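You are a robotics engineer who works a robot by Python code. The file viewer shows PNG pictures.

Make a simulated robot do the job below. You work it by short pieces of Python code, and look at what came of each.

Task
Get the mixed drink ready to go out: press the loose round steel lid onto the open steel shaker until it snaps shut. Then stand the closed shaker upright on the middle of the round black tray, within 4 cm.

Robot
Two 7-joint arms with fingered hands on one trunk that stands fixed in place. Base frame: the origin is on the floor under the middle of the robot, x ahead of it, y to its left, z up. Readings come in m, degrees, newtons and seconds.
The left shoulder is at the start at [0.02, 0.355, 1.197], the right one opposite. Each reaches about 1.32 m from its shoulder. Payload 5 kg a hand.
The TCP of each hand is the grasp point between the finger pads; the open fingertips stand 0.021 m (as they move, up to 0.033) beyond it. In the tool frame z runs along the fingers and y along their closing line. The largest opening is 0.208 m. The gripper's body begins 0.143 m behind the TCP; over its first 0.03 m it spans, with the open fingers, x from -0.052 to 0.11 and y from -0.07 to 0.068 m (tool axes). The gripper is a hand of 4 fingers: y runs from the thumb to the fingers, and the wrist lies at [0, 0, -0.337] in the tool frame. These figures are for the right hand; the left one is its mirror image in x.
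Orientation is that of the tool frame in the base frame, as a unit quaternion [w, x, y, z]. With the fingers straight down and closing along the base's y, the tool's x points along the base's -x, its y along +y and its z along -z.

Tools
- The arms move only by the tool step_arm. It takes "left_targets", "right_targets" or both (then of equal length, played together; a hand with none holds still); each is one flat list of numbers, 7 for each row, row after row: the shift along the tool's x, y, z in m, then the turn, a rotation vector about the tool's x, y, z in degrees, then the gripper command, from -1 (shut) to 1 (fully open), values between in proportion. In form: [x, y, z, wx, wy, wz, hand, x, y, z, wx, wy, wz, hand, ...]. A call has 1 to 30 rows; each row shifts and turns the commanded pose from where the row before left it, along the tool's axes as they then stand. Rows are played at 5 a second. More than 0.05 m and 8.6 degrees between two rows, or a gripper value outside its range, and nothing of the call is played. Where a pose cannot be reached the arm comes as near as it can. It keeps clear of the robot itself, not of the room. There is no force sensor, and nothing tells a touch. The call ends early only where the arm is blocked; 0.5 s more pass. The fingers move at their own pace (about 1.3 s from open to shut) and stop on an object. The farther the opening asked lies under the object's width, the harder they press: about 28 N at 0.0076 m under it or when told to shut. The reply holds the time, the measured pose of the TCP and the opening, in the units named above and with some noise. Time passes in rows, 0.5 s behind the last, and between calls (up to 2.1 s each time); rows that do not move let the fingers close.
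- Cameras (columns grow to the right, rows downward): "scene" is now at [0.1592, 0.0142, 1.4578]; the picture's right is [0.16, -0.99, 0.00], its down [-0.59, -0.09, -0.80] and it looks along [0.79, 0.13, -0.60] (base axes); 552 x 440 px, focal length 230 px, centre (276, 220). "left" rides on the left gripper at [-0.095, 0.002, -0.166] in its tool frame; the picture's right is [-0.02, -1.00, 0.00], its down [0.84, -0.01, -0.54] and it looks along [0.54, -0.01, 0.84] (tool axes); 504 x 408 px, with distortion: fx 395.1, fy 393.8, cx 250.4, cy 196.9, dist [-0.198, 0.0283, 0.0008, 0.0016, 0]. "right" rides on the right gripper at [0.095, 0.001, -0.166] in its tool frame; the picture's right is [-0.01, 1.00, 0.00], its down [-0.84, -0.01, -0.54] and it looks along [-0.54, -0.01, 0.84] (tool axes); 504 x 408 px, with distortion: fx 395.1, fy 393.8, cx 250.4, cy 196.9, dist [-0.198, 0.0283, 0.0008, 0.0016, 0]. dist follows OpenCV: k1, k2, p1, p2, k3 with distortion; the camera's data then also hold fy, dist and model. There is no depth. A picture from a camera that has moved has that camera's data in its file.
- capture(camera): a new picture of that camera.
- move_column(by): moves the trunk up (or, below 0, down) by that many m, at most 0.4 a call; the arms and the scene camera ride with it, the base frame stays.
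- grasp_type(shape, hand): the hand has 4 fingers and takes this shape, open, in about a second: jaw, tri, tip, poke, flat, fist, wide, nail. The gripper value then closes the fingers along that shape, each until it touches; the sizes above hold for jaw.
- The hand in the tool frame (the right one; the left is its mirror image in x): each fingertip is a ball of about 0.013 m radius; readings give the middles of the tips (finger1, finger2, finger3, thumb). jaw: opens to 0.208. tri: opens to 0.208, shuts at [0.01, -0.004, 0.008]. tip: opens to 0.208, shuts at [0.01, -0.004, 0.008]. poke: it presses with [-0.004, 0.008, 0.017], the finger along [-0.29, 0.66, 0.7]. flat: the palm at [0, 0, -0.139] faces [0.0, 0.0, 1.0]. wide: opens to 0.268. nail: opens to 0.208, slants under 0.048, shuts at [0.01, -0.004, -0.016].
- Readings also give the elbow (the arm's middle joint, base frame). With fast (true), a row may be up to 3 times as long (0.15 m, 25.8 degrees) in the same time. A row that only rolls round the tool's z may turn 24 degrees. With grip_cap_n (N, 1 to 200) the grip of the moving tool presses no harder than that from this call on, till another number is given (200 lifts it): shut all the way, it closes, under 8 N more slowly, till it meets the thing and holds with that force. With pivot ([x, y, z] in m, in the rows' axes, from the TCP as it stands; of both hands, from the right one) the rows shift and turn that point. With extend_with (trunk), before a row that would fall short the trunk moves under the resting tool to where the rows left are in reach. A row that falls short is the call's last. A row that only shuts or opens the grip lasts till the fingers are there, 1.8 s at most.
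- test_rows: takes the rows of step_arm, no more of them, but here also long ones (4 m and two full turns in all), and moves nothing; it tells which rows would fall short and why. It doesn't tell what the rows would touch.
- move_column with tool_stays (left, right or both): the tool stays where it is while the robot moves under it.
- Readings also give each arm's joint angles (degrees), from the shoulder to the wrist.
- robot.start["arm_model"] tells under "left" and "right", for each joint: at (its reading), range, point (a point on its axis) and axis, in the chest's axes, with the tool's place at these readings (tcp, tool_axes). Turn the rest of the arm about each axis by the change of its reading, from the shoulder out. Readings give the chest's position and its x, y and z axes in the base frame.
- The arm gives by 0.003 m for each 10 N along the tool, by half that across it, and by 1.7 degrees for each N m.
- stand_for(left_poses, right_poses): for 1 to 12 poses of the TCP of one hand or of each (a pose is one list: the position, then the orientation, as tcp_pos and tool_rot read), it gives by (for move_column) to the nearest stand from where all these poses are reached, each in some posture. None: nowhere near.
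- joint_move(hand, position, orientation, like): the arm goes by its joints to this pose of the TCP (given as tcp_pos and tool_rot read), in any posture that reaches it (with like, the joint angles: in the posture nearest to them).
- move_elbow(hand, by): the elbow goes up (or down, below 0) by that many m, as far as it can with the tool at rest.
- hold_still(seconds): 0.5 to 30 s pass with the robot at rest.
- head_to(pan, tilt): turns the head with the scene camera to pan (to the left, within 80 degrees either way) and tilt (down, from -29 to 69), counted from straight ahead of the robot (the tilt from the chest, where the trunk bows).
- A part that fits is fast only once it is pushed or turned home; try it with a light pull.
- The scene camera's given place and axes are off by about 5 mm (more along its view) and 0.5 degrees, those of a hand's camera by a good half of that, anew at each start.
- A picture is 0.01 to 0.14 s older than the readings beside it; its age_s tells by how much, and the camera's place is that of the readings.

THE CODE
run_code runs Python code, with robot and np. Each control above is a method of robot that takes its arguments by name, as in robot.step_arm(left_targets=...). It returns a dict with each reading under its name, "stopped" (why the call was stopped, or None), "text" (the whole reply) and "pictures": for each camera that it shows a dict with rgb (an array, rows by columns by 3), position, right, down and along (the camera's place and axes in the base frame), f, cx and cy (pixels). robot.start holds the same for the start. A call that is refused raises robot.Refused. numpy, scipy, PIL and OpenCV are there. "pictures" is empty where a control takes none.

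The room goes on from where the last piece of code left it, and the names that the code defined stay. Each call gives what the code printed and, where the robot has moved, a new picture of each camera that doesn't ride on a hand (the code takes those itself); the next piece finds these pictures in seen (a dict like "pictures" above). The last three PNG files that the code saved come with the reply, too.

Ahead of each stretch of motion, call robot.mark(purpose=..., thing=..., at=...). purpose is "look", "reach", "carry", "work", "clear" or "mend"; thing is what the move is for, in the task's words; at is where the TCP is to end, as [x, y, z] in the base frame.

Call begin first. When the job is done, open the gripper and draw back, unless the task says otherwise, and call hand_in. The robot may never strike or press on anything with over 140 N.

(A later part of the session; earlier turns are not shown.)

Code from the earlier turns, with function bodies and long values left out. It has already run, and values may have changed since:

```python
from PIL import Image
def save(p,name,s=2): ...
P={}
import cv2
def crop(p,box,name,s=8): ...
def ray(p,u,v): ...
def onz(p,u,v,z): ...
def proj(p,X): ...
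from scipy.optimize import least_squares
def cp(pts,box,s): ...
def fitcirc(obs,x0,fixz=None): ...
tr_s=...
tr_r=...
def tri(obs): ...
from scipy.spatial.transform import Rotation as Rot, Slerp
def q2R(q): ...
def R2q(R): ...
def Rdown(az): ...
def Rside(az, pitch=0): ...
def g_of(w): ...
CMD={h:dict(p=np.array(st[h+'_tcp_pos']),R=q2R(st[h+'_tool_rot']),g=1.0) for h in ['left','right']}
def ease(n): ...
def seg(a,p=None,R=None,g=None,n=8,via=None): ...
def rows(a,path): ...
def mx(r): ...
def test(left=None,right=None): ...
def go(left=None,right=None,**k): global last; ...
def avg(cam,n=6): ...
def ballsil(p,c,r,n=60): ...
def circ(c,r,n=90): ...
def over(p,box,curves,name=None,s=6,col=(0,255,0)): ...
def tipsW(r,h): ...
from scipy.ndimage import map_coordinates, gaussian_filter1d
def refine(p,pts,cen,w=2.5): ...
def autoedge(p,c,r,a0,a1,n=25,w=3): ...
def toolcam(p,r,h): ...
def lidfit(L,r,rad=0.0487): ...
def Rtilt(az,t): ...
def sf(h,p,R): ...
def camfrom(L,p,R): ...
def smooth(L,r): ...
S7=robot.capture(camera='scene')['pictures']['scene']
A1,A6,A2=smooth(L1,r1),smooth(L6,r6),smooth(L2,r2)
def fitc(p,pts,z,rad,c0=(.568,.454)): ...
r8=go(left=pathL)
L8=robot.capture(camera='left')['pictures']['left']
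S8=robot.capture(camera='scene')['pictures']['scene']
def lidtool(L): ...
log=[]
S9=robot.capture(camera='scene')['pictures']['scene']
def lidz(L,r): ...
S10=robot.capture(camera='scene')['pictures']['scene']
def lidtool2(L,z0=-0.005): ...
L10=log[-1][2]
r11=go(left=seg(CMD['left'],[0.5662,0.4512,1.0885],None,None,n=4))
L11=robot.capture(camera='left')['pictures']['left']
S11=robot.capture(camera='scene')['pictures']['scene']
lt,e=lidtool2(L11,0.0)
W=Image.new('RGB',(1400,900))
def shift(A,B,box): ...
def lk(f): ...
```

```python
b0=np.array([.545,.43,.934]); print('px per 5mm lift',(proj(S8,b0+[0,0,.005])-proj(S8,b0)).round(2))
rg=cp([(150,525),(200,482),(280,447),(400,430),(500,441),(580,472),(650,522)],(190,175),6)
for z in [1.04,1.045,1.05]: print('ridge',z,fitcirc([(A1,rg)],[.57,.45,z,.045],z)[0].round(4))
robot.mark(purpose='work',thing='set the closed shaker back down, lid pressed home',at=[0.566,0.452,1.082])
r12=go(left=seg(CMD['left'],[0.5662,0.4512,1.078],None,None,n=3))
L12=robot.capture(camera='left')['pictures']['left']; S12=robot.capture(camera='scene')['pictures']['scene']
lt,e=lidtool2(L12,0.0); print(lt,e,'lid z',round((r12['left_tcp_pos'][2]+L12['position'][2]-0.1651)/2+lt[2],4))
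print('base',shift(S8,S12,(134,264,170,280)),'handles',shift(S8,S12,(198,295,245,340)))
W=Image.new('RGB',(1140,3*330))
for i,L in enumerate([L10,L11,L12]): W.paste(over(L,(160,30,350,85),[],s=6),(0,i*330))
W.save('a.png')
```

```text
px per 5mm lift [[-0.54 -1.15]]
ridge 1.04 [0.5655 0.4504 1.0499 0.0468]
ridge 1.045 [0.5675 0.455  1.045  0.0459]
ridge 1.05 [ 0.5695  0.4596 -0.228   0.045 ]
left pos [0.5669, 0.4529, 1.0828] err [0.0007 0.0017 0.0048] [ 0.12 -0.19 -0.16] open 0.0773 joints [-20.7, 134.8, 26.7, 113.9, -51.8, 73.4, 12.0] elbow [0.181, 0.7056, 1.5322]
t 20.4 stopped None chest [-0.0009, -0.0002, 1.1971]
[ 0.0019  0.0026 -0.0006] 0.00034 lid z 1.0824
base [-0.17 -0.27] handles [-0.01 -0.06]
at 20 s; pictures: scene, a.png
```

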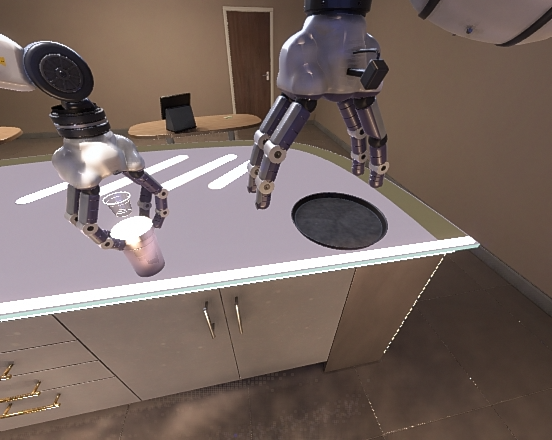

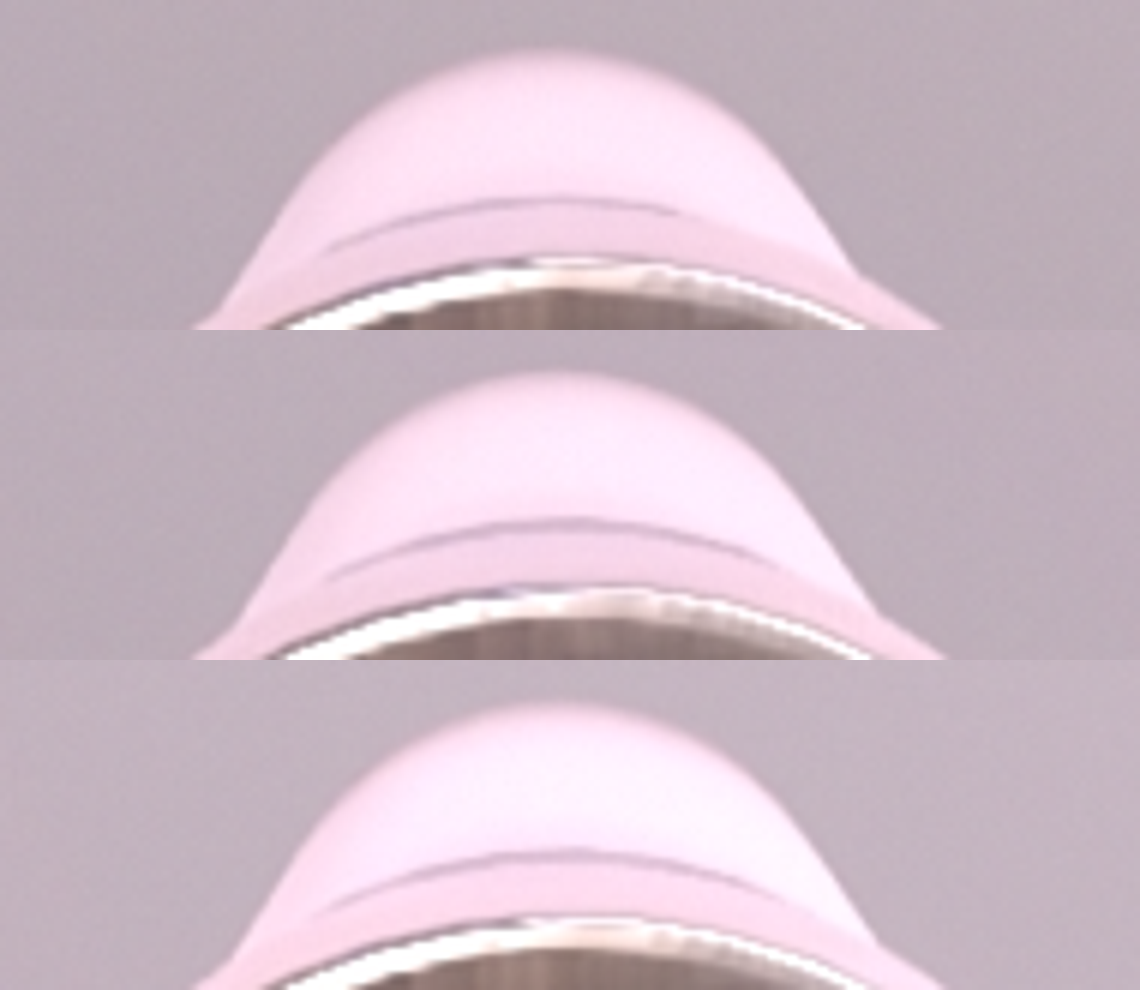

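```python
# tray centre from the top edge of its rim (far half only), both cameras
for z in [.95,.955,.96]:
    print(z,fitcirc([(P['scene'],tr_s[[0,1,2,3,4,5,6,7,8,9]])],[.88,-.1,z,.17],z)[0].round(4),fitcirc([(P['right'],tr_r[3:])],[.88,-.1,z,.17],z)[0].round(4))
ax=np.array([0.5667,0.4522])
for name,Rg,Rt in [('plus',Rtilt(65,14),Rtilt(-25,14)),('minus',Rtilt(65,-14),Rtilt(155,-14))]:
    pg=np.r_[ax,1.025]-Rg.apply([0,0,.008]); pt=np.array([.884,-.104,1.03])-Rt.apply([0,0,.008])
    pl=[dict(p=pg,R=Rg,g=0),dict(p=pg+[0,0,.07],R=Rg,g=0),dict(p=pt+[0,0,.06],R=Rt,g=0),dict(p=pt,R=Rt,g=0),dict(p=pt-Rt.apply([0,0,.11]),R=Rt,g=0)]
    pr=[dict(p=np.array([.49,-.35,1.251]),R=CMD['right']['R'],g=1)]*5
    print(name); test(left=pl,right=pr)
```

```text
0.95 [ 0.9038 -0.1044  0.95    0.1767] [ 0.8898 -0.1065  0.945   0.1764]
0.955 [ 0.8964 -0.1032  0.955   0.175 ] [ 0.8855 -0.1058 -0.3586  0.1745]
0.96 [ 0.8891 -0.1021  0.9594  0.1733] [ 0.8811 -0.1051  0.96    0.1726]
plus
{'left_targets': (5, np.float64(0.6377), np.float64(90.0)), 'right_targets': (5, np.float64(0.3585), np.float64(0.0))}
left hand would fall short: row 3, 4, 5 (row 3: joint 1, 2 at its end (1 is at the shoulder); short by 0.364 m and 51.0 degrees; another posture of the arm reaches the last pose; with extend_with the robot looks for a place from which the rows are in reach)
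left fingertips at the last pose, as now bent (base frame): [[0.908, -0.058, 1.146], [0.857, -0.033, 1.132], [0.815, -0.124, 1.132], [0.867, -0.148, 1.147]]
right fingertips at the last pose, as now bent (base frame): [[0.412, -0.26, 1.242], [0.463, -0.233, 1.242], [0.571, -0.439, 1.241], [0.52, -0.466, 1.242]]
minus
{'left_targets': (5, np.float64(0.6399), np.float64(90.0)), 'right_targets': (5, np.float64(0.3585), np.float64(0.0))}
left hand would fall short: row 3, 4, 5 (row 3: joint 1, 2 at its end (1 is at the shoulder); short by 0.287 m and 40.0 degrees; another posture of the arm reaches the last pose; with extend_with the robot looks for a place from which the rows are in reach)
left fingertips at the last pose, as now bent (base frame): [[0.814, -0.125, 1.132], [0.865, -0.149, 1.147], [0.907, -0.058, 1.146], [0.855, -0.034, 1.132]]
right fingertips at the last pose, as now bent (base frame): [[0.412, -0.26, 1.242], [0.463, -0.233, 1.242], [0.571, -0.439, 1.241], [0.52, -0.466, 1.242]]
at 20 s; pictures: scene
```

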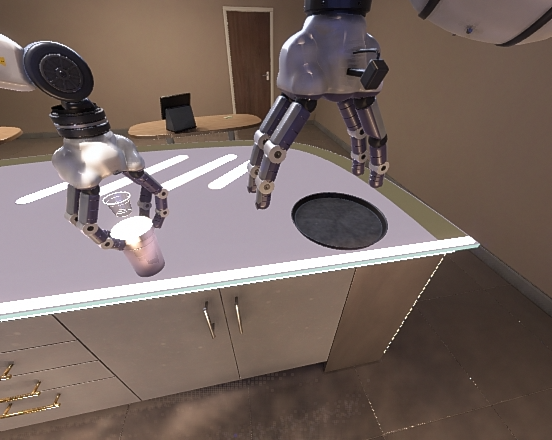

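```python
tray=np.array([0.884,-0.105])
for name,Rg,Rt in [('t60 az60',Rtilt(60,60),Rtilt(25,60)),('t60 az70',Rtilt(70,60),Rtilt(35,60)),('t55 az65',Rtilt(65,55),Rtilt(30,55)),('t65 az65',Rtilt(65,65),Rtilt(30,65))]:
    pg=np.r_[ax,1.008]-Rg.apply([0,0,.008]); pt=np.r_[tray,1.013]-Rt.apply([0,0,.008])
    pr=[dict(p=pg-Rg.apply([0,0,.12]),R=Rg,g=.5),dict(p=pg,R=Rg,g=0),dict(p=pg+[0,0,.07],R=Rg,g=0),dict(p=pt+[0,0,.06],R=Rt,g=0),dict(p=pt,R=Rt,g=0),dict(p=pt-Rt.apply([0,0,.15]),R=Rt,g=0)]
    pl=[dict(p=np.array([.53,.60,1.22]),R=CMD['left']['R'],g=.5)]*len(pr)
    print(name); test(left=pl,right=pr)
```

```text
t60 az60
{'left_targets': (6, np.float64(0.2088), np.float64(0.0)), 'right_targets': (6, np.float64(0.6372), np.float64(67.39))}
every row is in reach
left fingertips at the last pose, as now bent (base frame): [[0.497, 0.648, 1.213], [0.472, 0.596, 1.213], [0.562, 0.554, 1.213], [0.587, 0.608, 1.213]]
right fingertips at the last pose, as now bent (base frame): [[0.706, -0.06, 1.061], [0.732, -0.048, 1.112], [0.83, -0.258, 1.112], [0.804, -0.272, 1.062]]
t60 az70
{'left_targets': (6, np.float64(0.2088), np.float64(0.0)), 'right_targets': (6, np.float64(0.6374), np.float64(72.23))}
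every row is in reach
left fingertips at the last pose, as now bent (base frame): [[0.497, 0.648, 1.213], [0.472, 0.596, 1.213], [0.562, 0.554, 1.213], [0.587, 0.608, 1.213]]
right fingertips at the last pose, as now bent (base frame): [[0.701, -0.092, 1.062], [0.725, -0.075, 1.112], [0.858, -0.265, 1.112], [0.834, -0.283, 1.062]]
t55 az65
{'left_targets': (6, np.float64(0.2088), np.float64(0.0)), 'right_targets': (6, np.float64(0.6375), np.float64(65.6))}
every row is in reach
left fingertips at the last pose, as now bent (base frame): [[0.497, 0.648, 1.213], [0.472, 0.596, 1.213], [0.562, 0.554, 1.213], [0.587, 0.608, 1.213]]
right fingertips at the last pose, as now bent (base frame): [[0.707, -0.073, 1.074], [0.736, -0.057, 1.121], [0.852, -0.258, 1.122], [0.823, -0.276, 1.075]]
t65 az65
{'left_targets': (6, np.float64(0.2088), np.float64(0.0)), 'right_targets': (6, np.float64(0.6371), np.float64(73.88))}
every row is in reach
left fingertips at the last pose, as now bent (base frame): [[0.497, 0.648, 1.213], [0.472, 0.596, 1.213], [0.562, 0.554, 1.213], [0.587, 0.608, 1.213]]
right fingertips at the last pose, as now bent (base frame): [[0.7, -0.078, 1.049], [0.721, -0.065, 1.101], [0.837, -0.266, 1.102], [0.815, -0.28, 1.05]]
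at 20 s; pictures: scene
```

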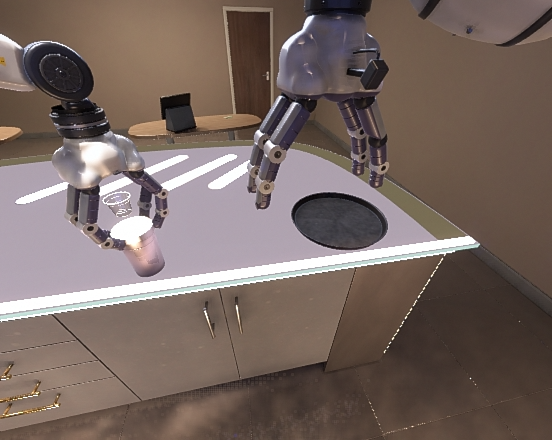

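```python
Rg=Rtilt(62,60); pg=np.r_[ax,1.008]-Rg.apply([0,0,.008])
a=seg(CMD['left'],[0.5662,0.4512,1.082],None,g_of(0.08),n=1)
a+=seg(a[-1],[0.5662,0.4512,1.084],None,g_of(0.125),n=3)
a+=seg(a[-1],[0.57,0.60,1.22],None,g_of(0.16),n=10,via=[[0.566,0.451,1.21]])
b=seg(CMD['right'],pg-Rg.apply([0,0,.16]),Rg,g_of(0.15),n=14,via=[[0.50,0.20,1.20]])
test(left=a,right=b)
robot.mark(purpose='reach',thing='closed shaker (right hand; the left lets go of the lid)',at=[float(x) for x in pg.round(3)])
r13=go(left=a,right=b)
R1=robot.capture(camera='right')['pictures']['right']; save(R1,'R1.png')
L13=robot.capture(camera='left')['pictures']['left']; save(L13,'L13.png')
print({k:v for k,v in R1.items() if k!='rgb'})
```

```text
{'left_targets': (14, np.float64(0.0264), np.float64(0.0)), 'right_targets': (14, np.float64(0.0333), np.float64(6.07))}
every row is in reach
left fingertips at the last pose, as now bent (base frame): [[0.537, 0.649, 1.213], [0.511, 0.596, 1.213], [0.602, 0.554, 1.213], [0.627, 0.608, 1.213]]
right fingertips at the last pose, as now bent (base frame): [[0.394, 0.373, 1.061], [0.407, 0.398, 1.111], [0.612, 0.289, 1.111], [0.599, 0.262, 1.061]]
left pos [0.5681, 0.5994, 1.2225] err [-0.0019 -0.0006  0.0025] [ 0.    0.   -0.07] open 0.1585 joints [-12.0, 128.4, 25.0, 97.7, -51.6, 92.9, -3.6] elbow [0.1198, 0.7438, 1.5112]
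right pos [0.4992, 0.3247, 1.0902] err [ 0.0008  0.001  -0.0018] [-0.31 -0.07 -0.06] open 0.1487 joints [94.8, 6.0, -85.7, 121.1, -136.8, 60.2, 157.8] elbow [0.5273, -0.3731, 1.2413]
t 24.4 stopped None chest [0.0001, 0.0002, 1.1969]
{'position': array([0.4093, 0.1579, 1.0916]), 'right': array([-0.878 ,  0.4786,  0.0067]), 'down': array([-0.0131, -0.0381,  0.9991]), 'along': array([0.4785, 0.8772, 0.0396]), 'f': 395.1, 'cx': 250.4, 'cy': 196.9, 'fy': 393.8, 'dist': array([-0.198 ,  0.0283,  0.0008,  0.0016,  0.    ]), 'model': 'radial', 'age_s': 0.032}
at 24 s; pictures: scene, R1.png, L13.png
```

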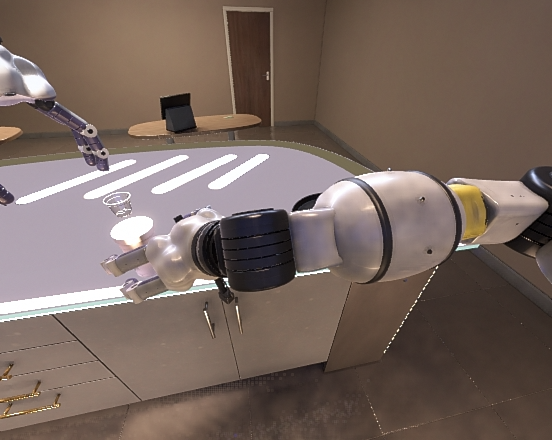

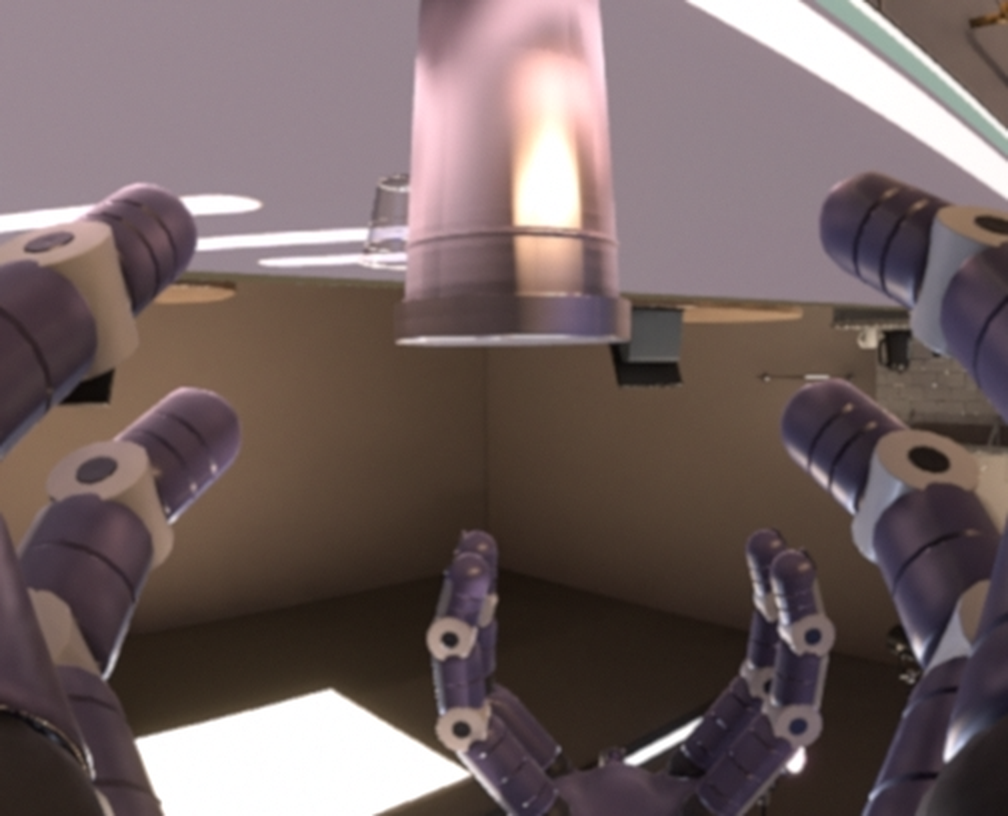

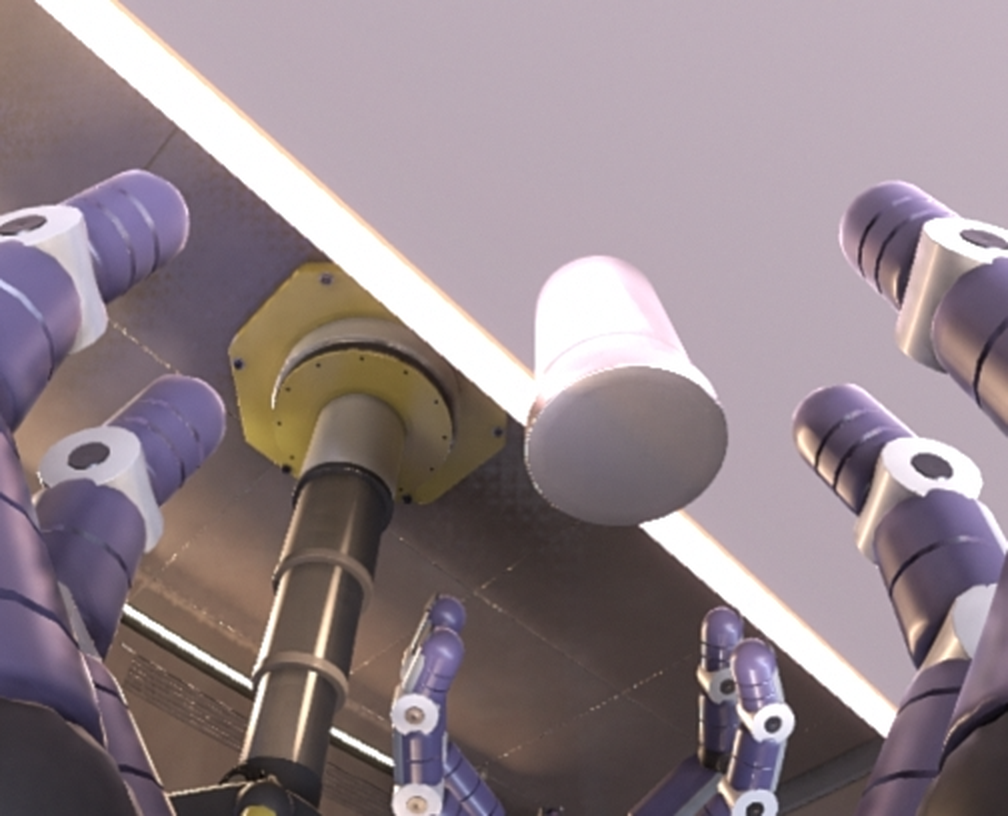

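```python
im=over(R1,(185,90,330,190),[],s=8).rotate(180); im.save('a.png')
over(R1,(185,90,330,190),[proj(R1,circ([*ax,1.083],.0487)),proj(R1,circ([*ax,1.069],.0487)),proj(R1,circ([*ax,1.043],.0462))],s=8).rotate(180).save('b.png')
c=np.array([.5685,.454,1.083]); pts=autoedge(L13,c,.0487,0,345,n=24,w=4)
s=least_squares(lambda x:[np.hypot(*(onz(L13,u,v,x[2])[:2]-x[:2]))-.0487 for u,v in pts],c,loss='soft_l1',f_scale=0.0003); print('lid by left cam',s.x.round(4))
def hit(p,u,v,r):
    o,d=ray(p,u,v); a=d[:2]@d[:2]; b=2*d[:2]@(o[:2]-ax); cc=(o[:2]-ax)@(o[:2]-ax)-r*r
    return (o+d*(-b-np.sqrt(b*b-4*a*cc))/(2*a)).round(4)
print('ridge',hit(R1,240,115.5,.0462),'skirt',hit(R1,240,147.5,.0487),'top',hit(R1,240,167.5,.0487))
o,d=ray(R1,256,160); print('axis offset',np.cross(np.r_[d[:2],0]/np.linalg.norm(d[:2]),np.r_[ax-o[:2],0])[2])
```

```text
lid by left cam [0.5694 0.4528 1.0806]
ridge [0.5539 0.4078 1.0432] skirt [0.5527 0.4056 1.067 ] top [0.5528 0.4055 1.0815]
axis offset -0.0021773915952464362
at 24 s; pictures: a.png, b.png
```

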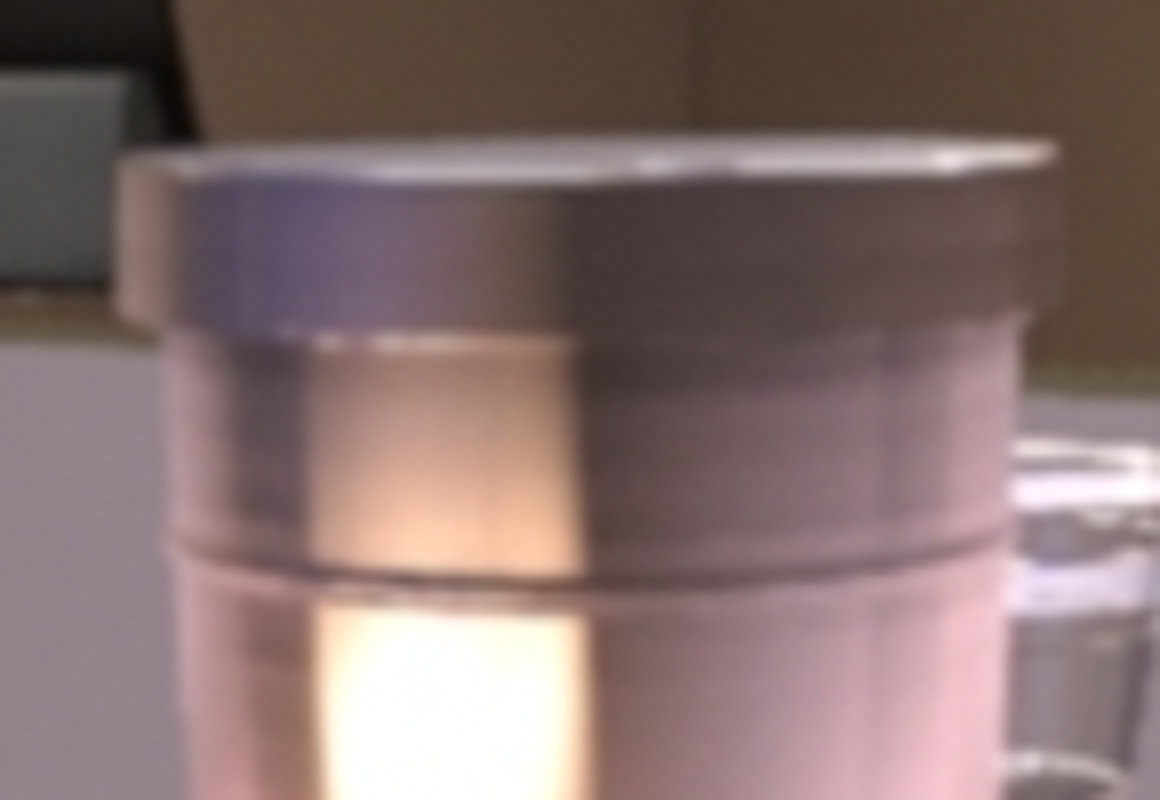

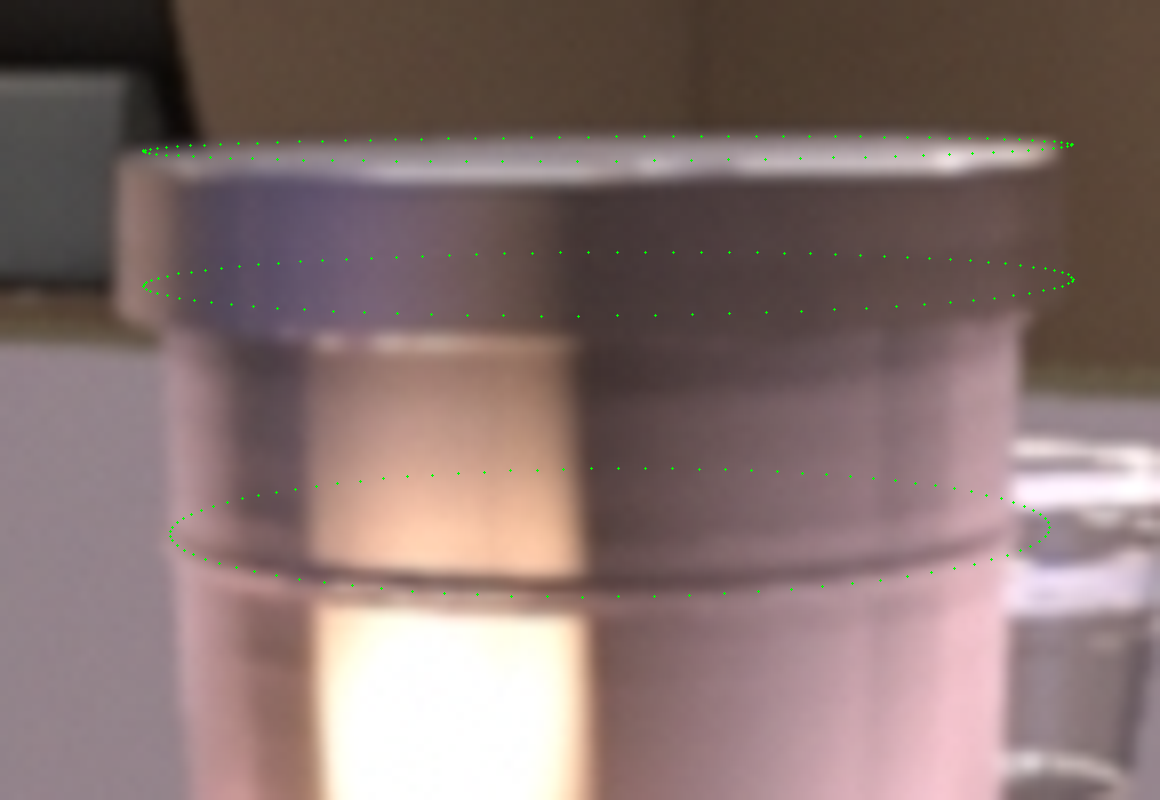

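```python
pg=np.r_[0.5662,0.4524,1.008]-Rg.apply([0,0,.008])
b=seg(CMD['right'],pg,Rg,g_of(0.125),n=8)
b+=seg(b[-1],None,None,g_of(0.062),n=5); b+=[dict(b[-1])]
r14=go(right=b)
print(r14['right_fingertips'],tipsW(r14,'right').round(4))
R2=robot.capture(camera='right')['pictures']['right']; Image.fromarray(R2['rgb']).rotate(180).resize((1008,816),Image.LANCZOS).save('R2.png')
L14=robot.capture(camera='left')['pictures']['left']; save(L14,'L14.png')
```

```text
right pos [0.5632, 0.447, 1.0089] err [ 0.0003  0.0007 -0.0031] [-0.38 -0.05 -0.24] open 0.0761 joints [86.1, -5.4, -88.8, 101.1, -142.4, 53.6, 150.4] elbow [0.5219, -0.2684, 1.1636]
t 28.9 stopped None chest [0.0001, 0.0002, 1.1964]
[[0.0293, 0.0475, 0.0073], [-0.0286, 0.0503, 0.0066], [-0.0285, -0.0493, 0.0072], [0.0297, -0.0492, 0.0065]] [[0.5174 0.462  0.9797]
 [0.5283 0.4886 1.0301]
 [0.6163 0.4419 1.0301]
 [0.6022 0.4154 0.9802]]
at 29 s; pictures: scene, R2.png, L14.png
```

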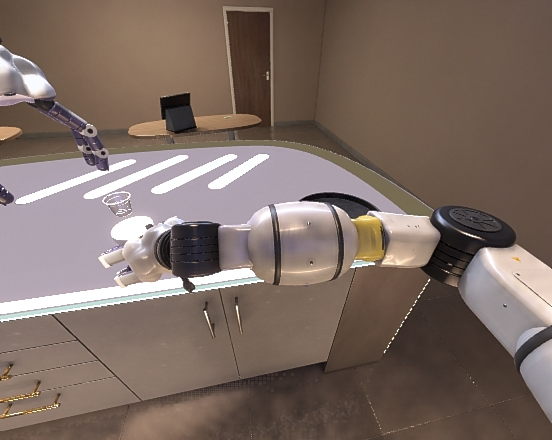

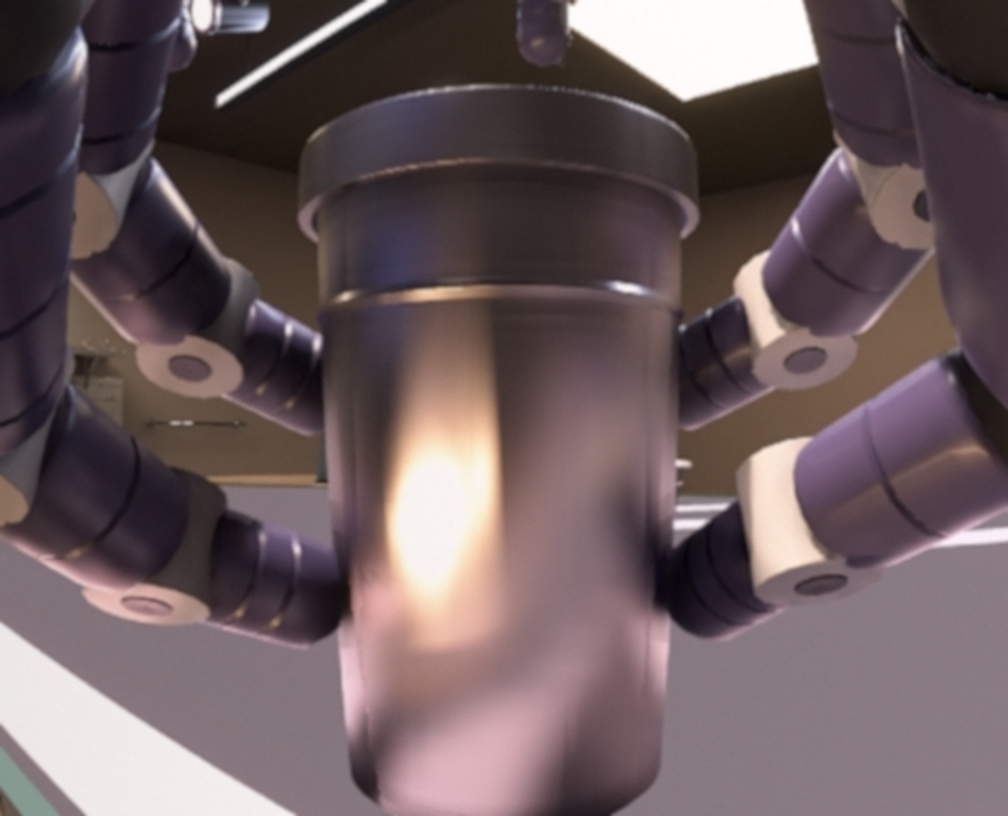

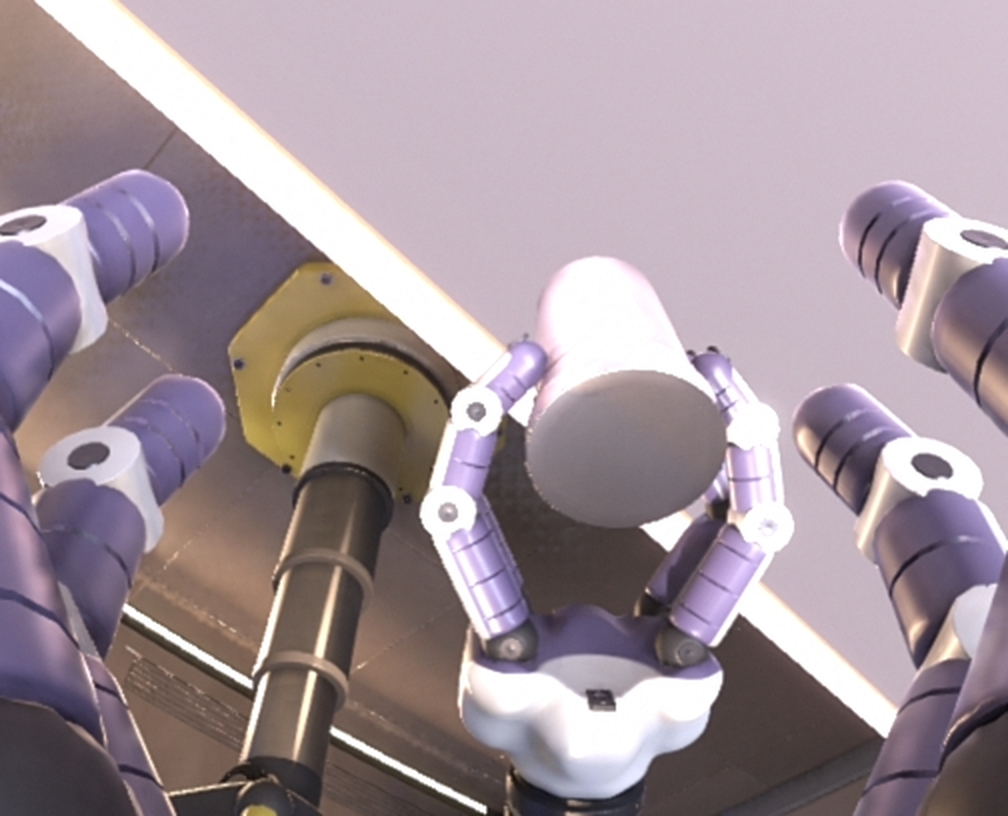

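```python
fl_s=cp([(135,345),(165,265),(230,208),(330,170),(450,160),(600,177),(740,225),(850,300),(910,385),(917,450),(880,530)],(280,180),9)
fl_r=cp([(130,548),(180,566),(235,572),(300,560),(355,523),(388,470),(396,420),(385,365),(350,305),(300,264),(240,234),(170,220)],(0,0),2)
print('floor',fitcirc([(P['scene'],fl_s),(P['right'],fl_r)],[.88,-.1,.94,.16]))
for z in [.932,.937,.942]: print(z,fitcirc([(P['scene'],fl_s)],[.88,-.1,z,.17],z)[0][[0,1,3]].round(4),fitcirc([(P['right'],fl_r)],[.88,-.1,z,.17],z)[0][[0,1,3]].round(4))
for z in [.95,.955,.96]: print('rim',z,fitcirc([(P['scene'],tr_s[:10])],[.88,-.1,z,.17],z)[0][[0,1,3]].round(4),fitcirc([(P['right'],tr_r[3:])],[.88,-.1,z,.17],z)[0][[0,1,3]].round(4))
```

```text
floor (array([ 0.87294815, -0.10288213,  0.9533569 ,  0.15473238]), np.float64(0.0029425140467236044))
0.932 [ 0.9024 -0.105   0.1622] [ 0.8908 -0.1125  0.1645]
0.937 [ 0.8953 -0.1039  0.1607] [ 0.8867 -0.1118  0.1628]
0.942 [ 0.8882 -0.1028  0.1592] [ 0.8825 -0.1111  0.1611]
rim 0.95 [ 0.9038 -0.1044  0.1767] [ 0.8898 -0.1065  0.1764]
rim 0.955 [ 0.8964 -0.1032  0.175 ] [ 0.8855 -0.1058  0.1745]
rim 0.96 [ 0.8891 -0.1021  0.1733] [ 0.8811 -0.1051  0.1726]
at 29 s; pictures: none, as the robot has not moved
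```

```python
tray=np.array([0.886,-0.106]); Rt=Rtilt(27,60)
pt=np.r_[tray,1.008]-Rt.apply([0,0,.008])   # same height as on the counter
b=seg(CMD['right'],pg+[0,0,.025],None,None,n=3)
b+=seg(b[-1],pt+[0,0,.036],Rt,None,n=25,via=[pg+[0.01,-0.015,.10],pt+[-0.04,0.07,.10]])
for q in b[::2]: print(q['p'].round(3),'base z',(q['p'][2]-pg[2]+.932).round(3),'to tray',np.hypot(*(q['p'][:2]-tray)).round(3))
test(right=b)
robot.mark(purpose='carry',thing='closed shaker to the middle of the black tray',at=[float(x) for x in (pt+[0,0,.005]).round(3)])
r15=go(right=b)
R3=robot.capture(camera='right')['pictures']['right']; Image.fromarray(R3['rgb']).rotate(180).resize((1008,816),Image.LANCZOS).save('R3.png')
S15=robot.capture(camera='scene')['pictures']['scene']
over(S15,(270,150,430,280),[proj(S15,circ([*tray,.957],.174))],'a.png',s=6)
print(r15['right_fingertips'])
```

```text
[0.563 0.446 1.019] base z 0.939 to tray 0.64
[0.563 0.446 1.037] base z 0.957 to tray 0.64
[0.566 0.441 1.048] base z 0.968 to tray 0.634
[0.576 0.425 1.06 ] base z 0.98 to tray 0.615
[0.594 0.393 1.072] base z 0.992 to tray 0.578
[0.621 0.345 1.083] base z 1.003 to tray 0.523
[0.657 0.282 1.09 ] base z 1.01 to tray 0.45
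[0.699 0.208 1.094] base z 1.014 to tray 0.366
[0.743 0.132 1.094] base z 1.014 to tray 0.277
[0.784 0.059 1.09 ] base z 1.01 to tray 0.193
[ 0.82  -0.004  1.082] base z 1.002 to tray 0.121
[ 0.848 -0.052  1.073] base z 0.993 to tray 0.066
[ 0.866 -0.085  1.062] base z 0.982 to tray 0.029
[ 0.877 -0.104  1.052] base z 0.972 to tray 0.009
{'right_targets': (28, np.float64(0.0442), np.float64(1.75))}
every row is in reach
right fingertips at the last pose, as now bent (base frame): [[0.852, -0.071, 1.019], [0.876, -0.055, 1.069], [0.922, -0.144, 1.069], [0.895, -0.156, 1.018]]
right pos [0.8817, -0.1077, 1.0482] err [0.0019 0.0014 0.0002] [-0.29  0.04  0.1 ] open 0.0684 joints [85.7, 41.6, -82.7, 111.7, -138.0, 54.4, 146.4] elbow [0.4254, -0.6684, 1.1765]
t 35.1 stopped None chest [0.0002, -0.0005, 1.2024]
[[0.0296, 0.0454, 0.0072], [-0.029, 0.0342, 0.0057], [-0.0289, -0.0341, 0.0055], [0.0291, -0.0499, 0.0071]]
at 35 s; pictures: scene, R3.png, a.png
```

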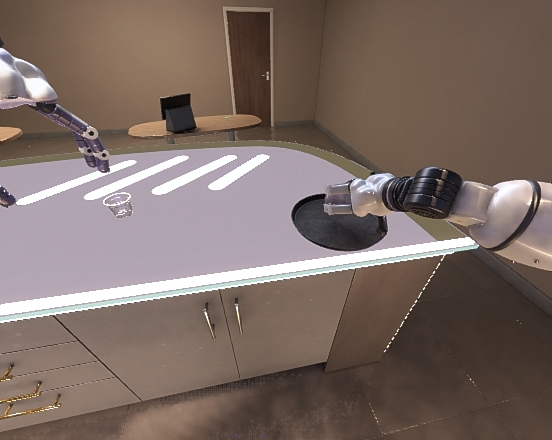

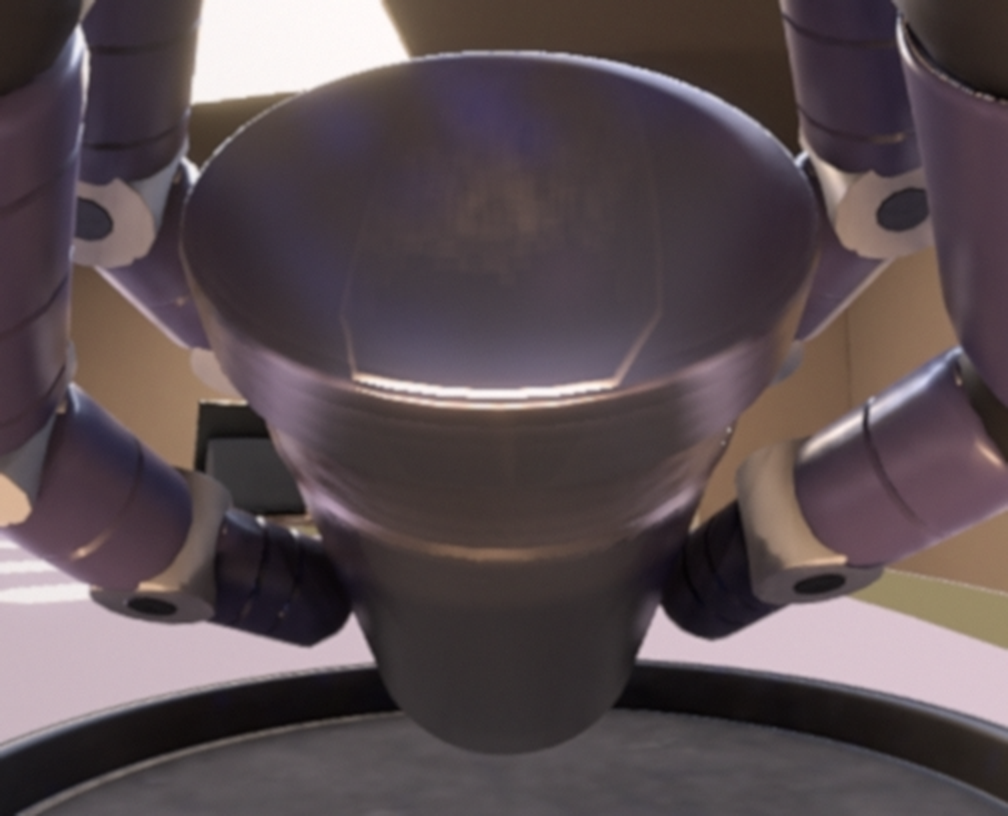

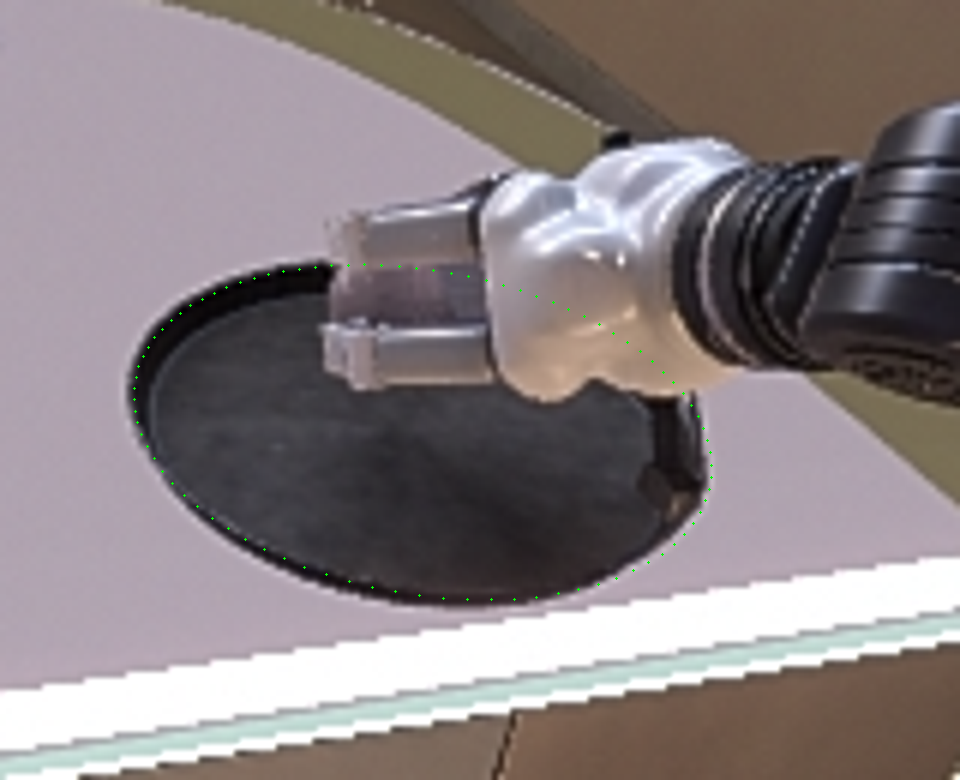

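```python
def rp(pts): return np.array([503.5,407.5])-np.array(pts,float)/2
lt3=rp([(181,230),(200,178),(250,128),(330,82),(420,56),(510,50),(600,60),(690,90),(770,145),(808,190),(819,235),(800,290),(750,338),(680,375),(600,398),(500,406),(400,396),(320,372),(250,335),(200,285)])
bs3=rp([(400,708),(440,738),(505,754),(570,738),(610,705)])
rg3=rp([(340,512),(400,540),(500,556),(600,540),(670,508)])
def toolcam2(p,r,h): return toolcam(p,r,h)
mr=[toolcam(p,r,'right') for p,r in [(P['right'],robot.start),(R1,r13),(R2,r14),(R3,r15)]]
mountR={k:np.mean([t[k] for t in mr],0) for k in ['position','right','down','along']}
def camR(L): q=dict(L); q.update(mountR); return q
def ring(c,u,r,n=120):
    a=np.cross(u,[0,1,0]);a/=np.linalg.norm(a);b=np.cross(u,a);t=np.linspace(0,2*np.pi,n)
    return c+r*(np.outer(np.cos(t),a)+np.outer(np.sin(t),b))
def axis(q): u=np.array([-np.sin(q[3]),q[4],-np.cos(q[3])]); return u/np.linalg.norm(u)   # shaker's up in the tool frame
from scipy.spatial import cKDTree
def posefit(cam,sets,q0):
    def res(q):
        u=axis(q); out=[]
        for pts,dz,r in sets:
            out+=list(cKDTree(proj(cam,ring(q[:3]-u*dz,u,r,3000))).query(pts)[0])
        return np.array(out)
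    s=least_squares(res,q0,diff_step=None,x_scale=[.01,.01,.01,.1,.1],jac=lambda q:np.array([(res(q+np.eye(5)[k]*h)-res(q-np.eye(5)[k]*h))/(2*h) for k,h in enumerate([1e-4]*3+[1e-3]*2)]).T); return s.x,np.sqrt(np.mean(s.fun**2))
C3=camR(R3)
sets=[(lt3,0,.0487),(rg3,.0385,.0450),(bs3,.148,.0384)]
for a0 in [0.1,0.3]:
    q3,e=posefit(C3,sets,np.array([0.0,0,-.08,a0,0])); print(q3.round(4),np.degrees(q3[3]).round(1),e)
q3a,e=posefit(C3,sets[:1],q3); print('lid only',q3a.round(4),np.degrees(q3a[3]).round(1),e)
u=axis(q3); base_t=q3[:3]-u*.1495
print('base in tool',base_t.round(4))
Rn=q2R(r15['right_tool_rot']); print('up in world',Rn.apply(u).round(3),'base world',(np.array(r15['right_tcp_pos'])+Rn.apply(base_t)).round(4))
for t in r15['right_fingertips']:
    d=np.array(t)-base_t; h=d@u; print('tip h',h.round(4),'radial',np.linalg.norm(d-h*u).round(4),(d-h*u).round(4))
over(C3,(0,0,504,408),[proj(C3,ring(q3[:3]-u*dz,u,r)) for _,dz,r in sets],s=2).rotate(180).save('a.png')
print(r15['text'])
```

```text
[-0.0025 -0.     -0.0847  0.1636 -0.003 ] 9.4 1.2306656456297815
[-0.0025 -0.     -0.0847  0.1636 -0.003 ] 9.4 1.2306593396226964
lid only [-0.0028 -0.     -0.0843  0.1538 -0.0067] 8.8 0.9755160501795548
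base in tool [0.0218 0.0004 0.0628]
up in world [-0.686 -0.352  0.637] base world [ 0.9202 -0.0877  0.9978]
tip h 0.0535 radial 0.0481 [ 0.0165  0.0451 -0.0029]
tip h 0.0646 radial 0.0531 [-0.0403  0.034   0.0065]
tip h 0.0649 radial 0.0532 [-0.0401 -0.0343  0.0067]
tip h 0.054 radial 0.0527 [ 0.0161 -0.0502 -0.0025]
time_s: 35.1
left_tcp_pos: [0.5695, 0.6008, 1.2202]
left_tool_rot: [0.0, -0.537, 0.844, 0.0]
left_opening: 0.1586
left_shape: jaw
left_fingertips: [[-0.0288, 0.0917, 0.0093], [0.0294, 0.0921, 0.0083], [0.0294, -0.092, 0.0088], [-0.0298, -0.0928, 0.0093]]
left_joint angles: [-12.1, 128.2, 24.8, 98.1, -51.8, 92.6, -3.5]
left_elbow: [0.1226, 0.7458, 1.5117]
right_tcp_pos: [0.8817, -0.1077, 1.0482]
right_tool_rot: [0.485, -0.204, 0.842, 0.115]
right_opening: 0.0684
right_shape: jaw
right_fingertips: [[0.0296, 0.0454, 0.0072], [-0.029, 0.0342, 0.0057], [-0.0289, -0.0341, 0.0055], [0.0291, -0.0499, 0.0071]]
right_joint angles: [85.7, 41.6, -82.7, 111.7, -138.0, 54.4, 146.4]
right_elbow: [0.4254, -0.6684, 1.1765]
right joints allow a turn about the tool's z of: [80.0, -360.0]
trunk travel left (down, up): [-0.575, 0.046]
chest position: [0.0002, -0.0005, 1.2024]
chest axes: [[1.0, 0.0, -0.0009], [0.0, 1.0, -0.0001], [0.0009, 0.0001, 1.0]]
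head pan, tilt: [9.1, 36.6]
at 35 s; pictures: a.png
```

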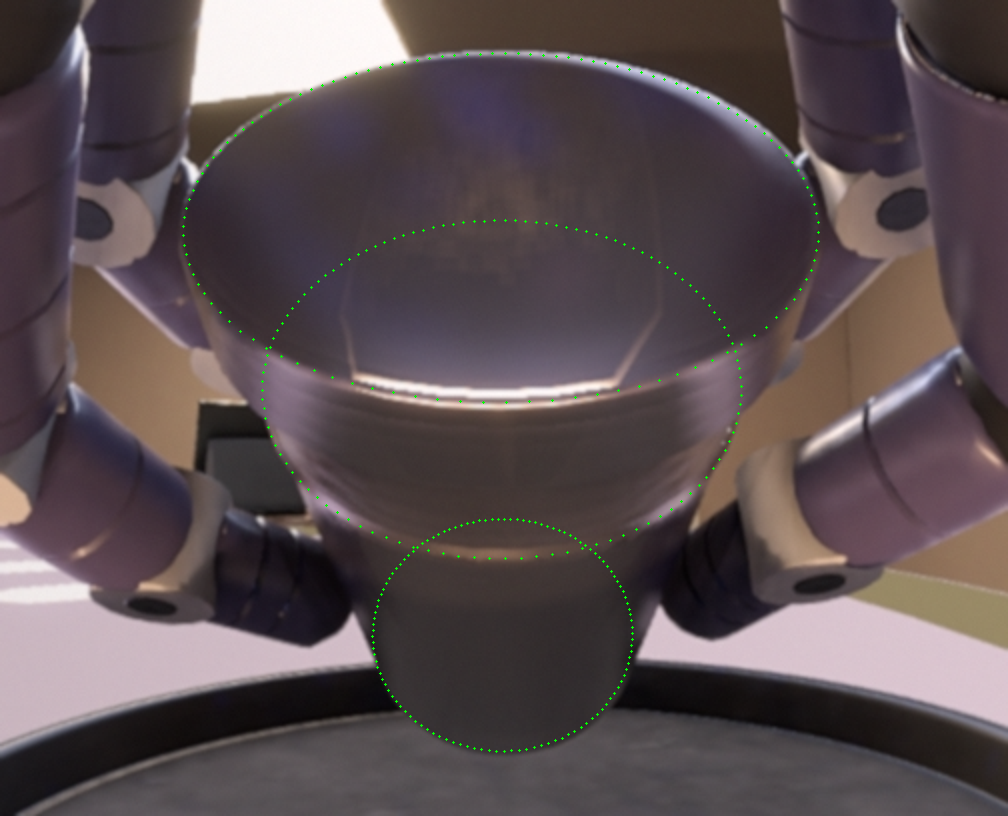

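```python
rr=robot.capture(camera='right'); R3b=rr['pictures']['right']
print(rr['time_s'],rr['right_fingertips'],rr['right_opening'],R3b['age_s'],np.abs(R3b['rgb'].astype(int)-R3['rgb']).mean())
print('lid top shift',shift(R3,R3b,(200,370,300,395)),'base',shift(R3,R3b,(210,22,295,50)))
def upright_path(q,zbase,n,g=None):
    u=axis(q); bt=q[:3]-u*.1495
    R0=CMD['right']['R']; b0=CMD['right']['p']+R0.apply(bt)
    uw=R0.apply(u); k=np.cross(uw,[0,0,1.]); ang=np.arcsin(np.linalg.norm(k)); k/=np.linalg.norm(k)
    b1=np.r_[tray-[.001,.001],zbase]; out=[]; g0=CMD['right']['g']; g=g0 if g is None else g
    for s in ease(n):
        R=Rot.from_rotvec(k*ang*s)*R0; b=b0+(b1-b0)*np.array([s,s,s**1.5])
        out.append(dict(p=b-R.apply(bt),R=R,g=g0+(g-g0)*s))
        print(np.degrees(ang*(1-s)).round(1),'lowest',(b[2]-.0384*np.sin(ang*(1-s))).round(4),out[-1]['p'].round(3))
    return out
b=upright_path(q3,0.952,10); test(right=b)
```

```text
Traceback (most recent call last):
  File "code38", line 3, in <module>
    print(rr['time_s'],rr['right_fingertips'],rr['right_opening'],R3b['age_s'],np.abs(R3b['rgb'].astype(int)-R3['rgb']).mean())
          ~~^^^^^^^^^^
KeyError: 'time_s'
at 35 s; pictures: none, as the robot has not moved
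```

```python
print(rr['text'],R3b['age_s'],np.abs(R3b['rgb'].astype(int)-R3['rgb']).mean())
print('lid top shift',shift(R3,R3b,(200,370,300,395)),'base',shift(R3,R3b,(210,22,295,50)))
def upright_path(q,zbase,n,g=None):
    u=axis(q); bt=q[:3]-u*.1495
    R0=CMD['right']['R']; b0=CMD['right']['p']+R0.apply(bt)
    uw=R0.apply(u); k=np.cross(uw,[0,0,1.]); ang=np.arcsin(np.linalg.norm(k)); k/=np.linalg.norm(k)
    b1=np.r_[tray-[.001,.001],zbase]; out=[]; g0=CMD['right']['g']; g=g0 if g is None else g
    for s in ease(n):
        R=Rot.from_rotvec(k*ang*s)*R0; b=b0+(b1-b0)*np.array([s,s,s**1.5])
        out.append(dict(p=b-R.apply(bt),R=R,g=g0+(g-g0)*s))
        print(np.degrees(ang*(1-s)).round(1),'lowest',(b[2]-.0384*np.sin(ang*(1-s))).round(4),out[-1]['p'].round(3))
    return out
b=upright_path(q3,0.952,10); test(right=b)
Image.fromarray(R3b['rgb']).rotate(180).resize((1008,816),Image.LANCZOS).save('R3b.png')
```

```text
taken 0.041 4.547027375765121
lid top shift [-0.01 -0.  ] base [ 0.03 -0.01]
47.4 lowest 0.9687 [ 0.88  -0.109  1.05 ]
42.9 lowest 0.9688 [ 0.881 -0.109  1.051]
37.6 lowest 0.9683 [ 0.882 -0.108  1.051]
31.6 lowest 0.967 [ 0.884 -0.107  1.049]
25.3 lowest 0.9651 [ 0.886 -0.106  1.046]
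19.0 lowest 0.9626 [ 0.888 -0.105  1.041]
13.1 lowest 0.9598 [ 0.89  -0.104  1.035]
7.7 lowest 0.9569 [ 0.892 -0.103  1.028]
3.2 lowest 0.9541 [ 0.894 -0.103  1.022]
0.0 lowest 0.952 [ 0.895 -0.102  1.018]
{'right_targets': (10, np.float64(0.0068), np.float64(6.28))}
every row is in reach
right fingertips at the last pose, as now bent (base frame): [[0.851, -0.073, 1.005], [0.907, -0.058, 1.016], [0.938, -0.118, 1.016], [0.894, -0.158, 1.006]]
at 35 s; pictures: scene, R3b.png
```

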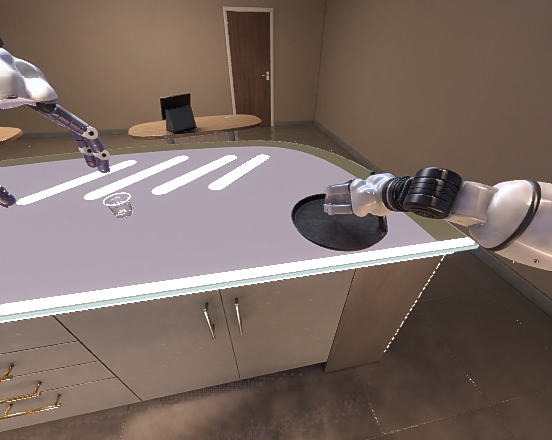

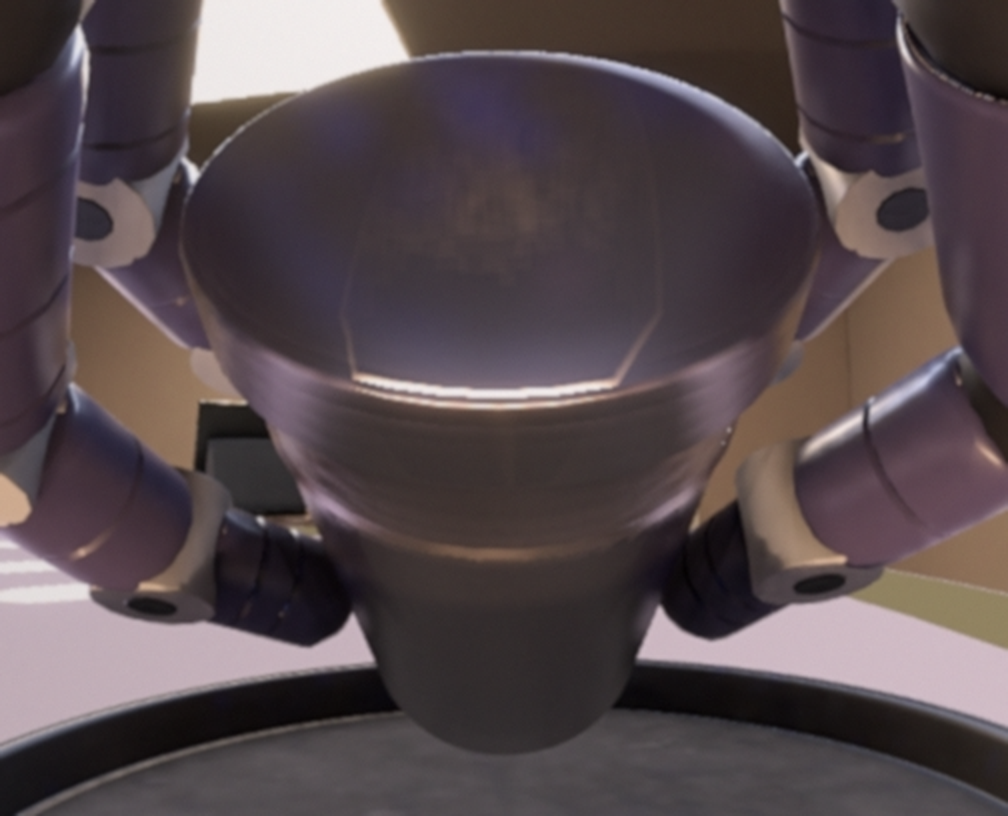

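```python
robot.mark(purpose='mend',thing='bring the swivelled shaker upright over the tray',at=[0.895,-0.102,1.018])
r16=go(right=b)
R4=robot.capture(camera='right')['pictures']['right']; S16=robot.capture(camera='scene')['pictures']['scene']
print(r16['right_fingertips'])
print('lid top shift',shift(R3,R4,(200,195,300,225)))
C4=camR(R4)
over(C4,(0,0,504,408),[proj(C4,ring(q3[:3]-u*dz,u,r)) for _,dz,r in sets],s=2).rotate(180).save('a.png')
over(S16,(270,140,430,270),[proj(S16,circ([*tray,.957],.174)),proj(S16,circ([*tray,.952],.0384))],'b.png',s=6)
```

```text
right pos [0.8953, -0.1012, 1.0177] err [0.0001 0.0009 0.0001] [-0.1   0.54  0.18] open 0.0682 joints [97.7, 15.1, -85.5, 63.6, -89.5, 90.7, 111.6] elbow [0.5168, -0.451, 1.276]
t 37.6 stopped None chest [0.0005, -0.0008, 1.2036]
[[0.0292, 0.0449, 0.0063], [-0.029, 0.0342, 0.0057], [-0.0289, -0.0341, 0.0055], [0.0291, -0.0499, 0.0071]]
lid top shift [3.63 3.79]
at 38 s; pictures: scene, a.png, b.png
```

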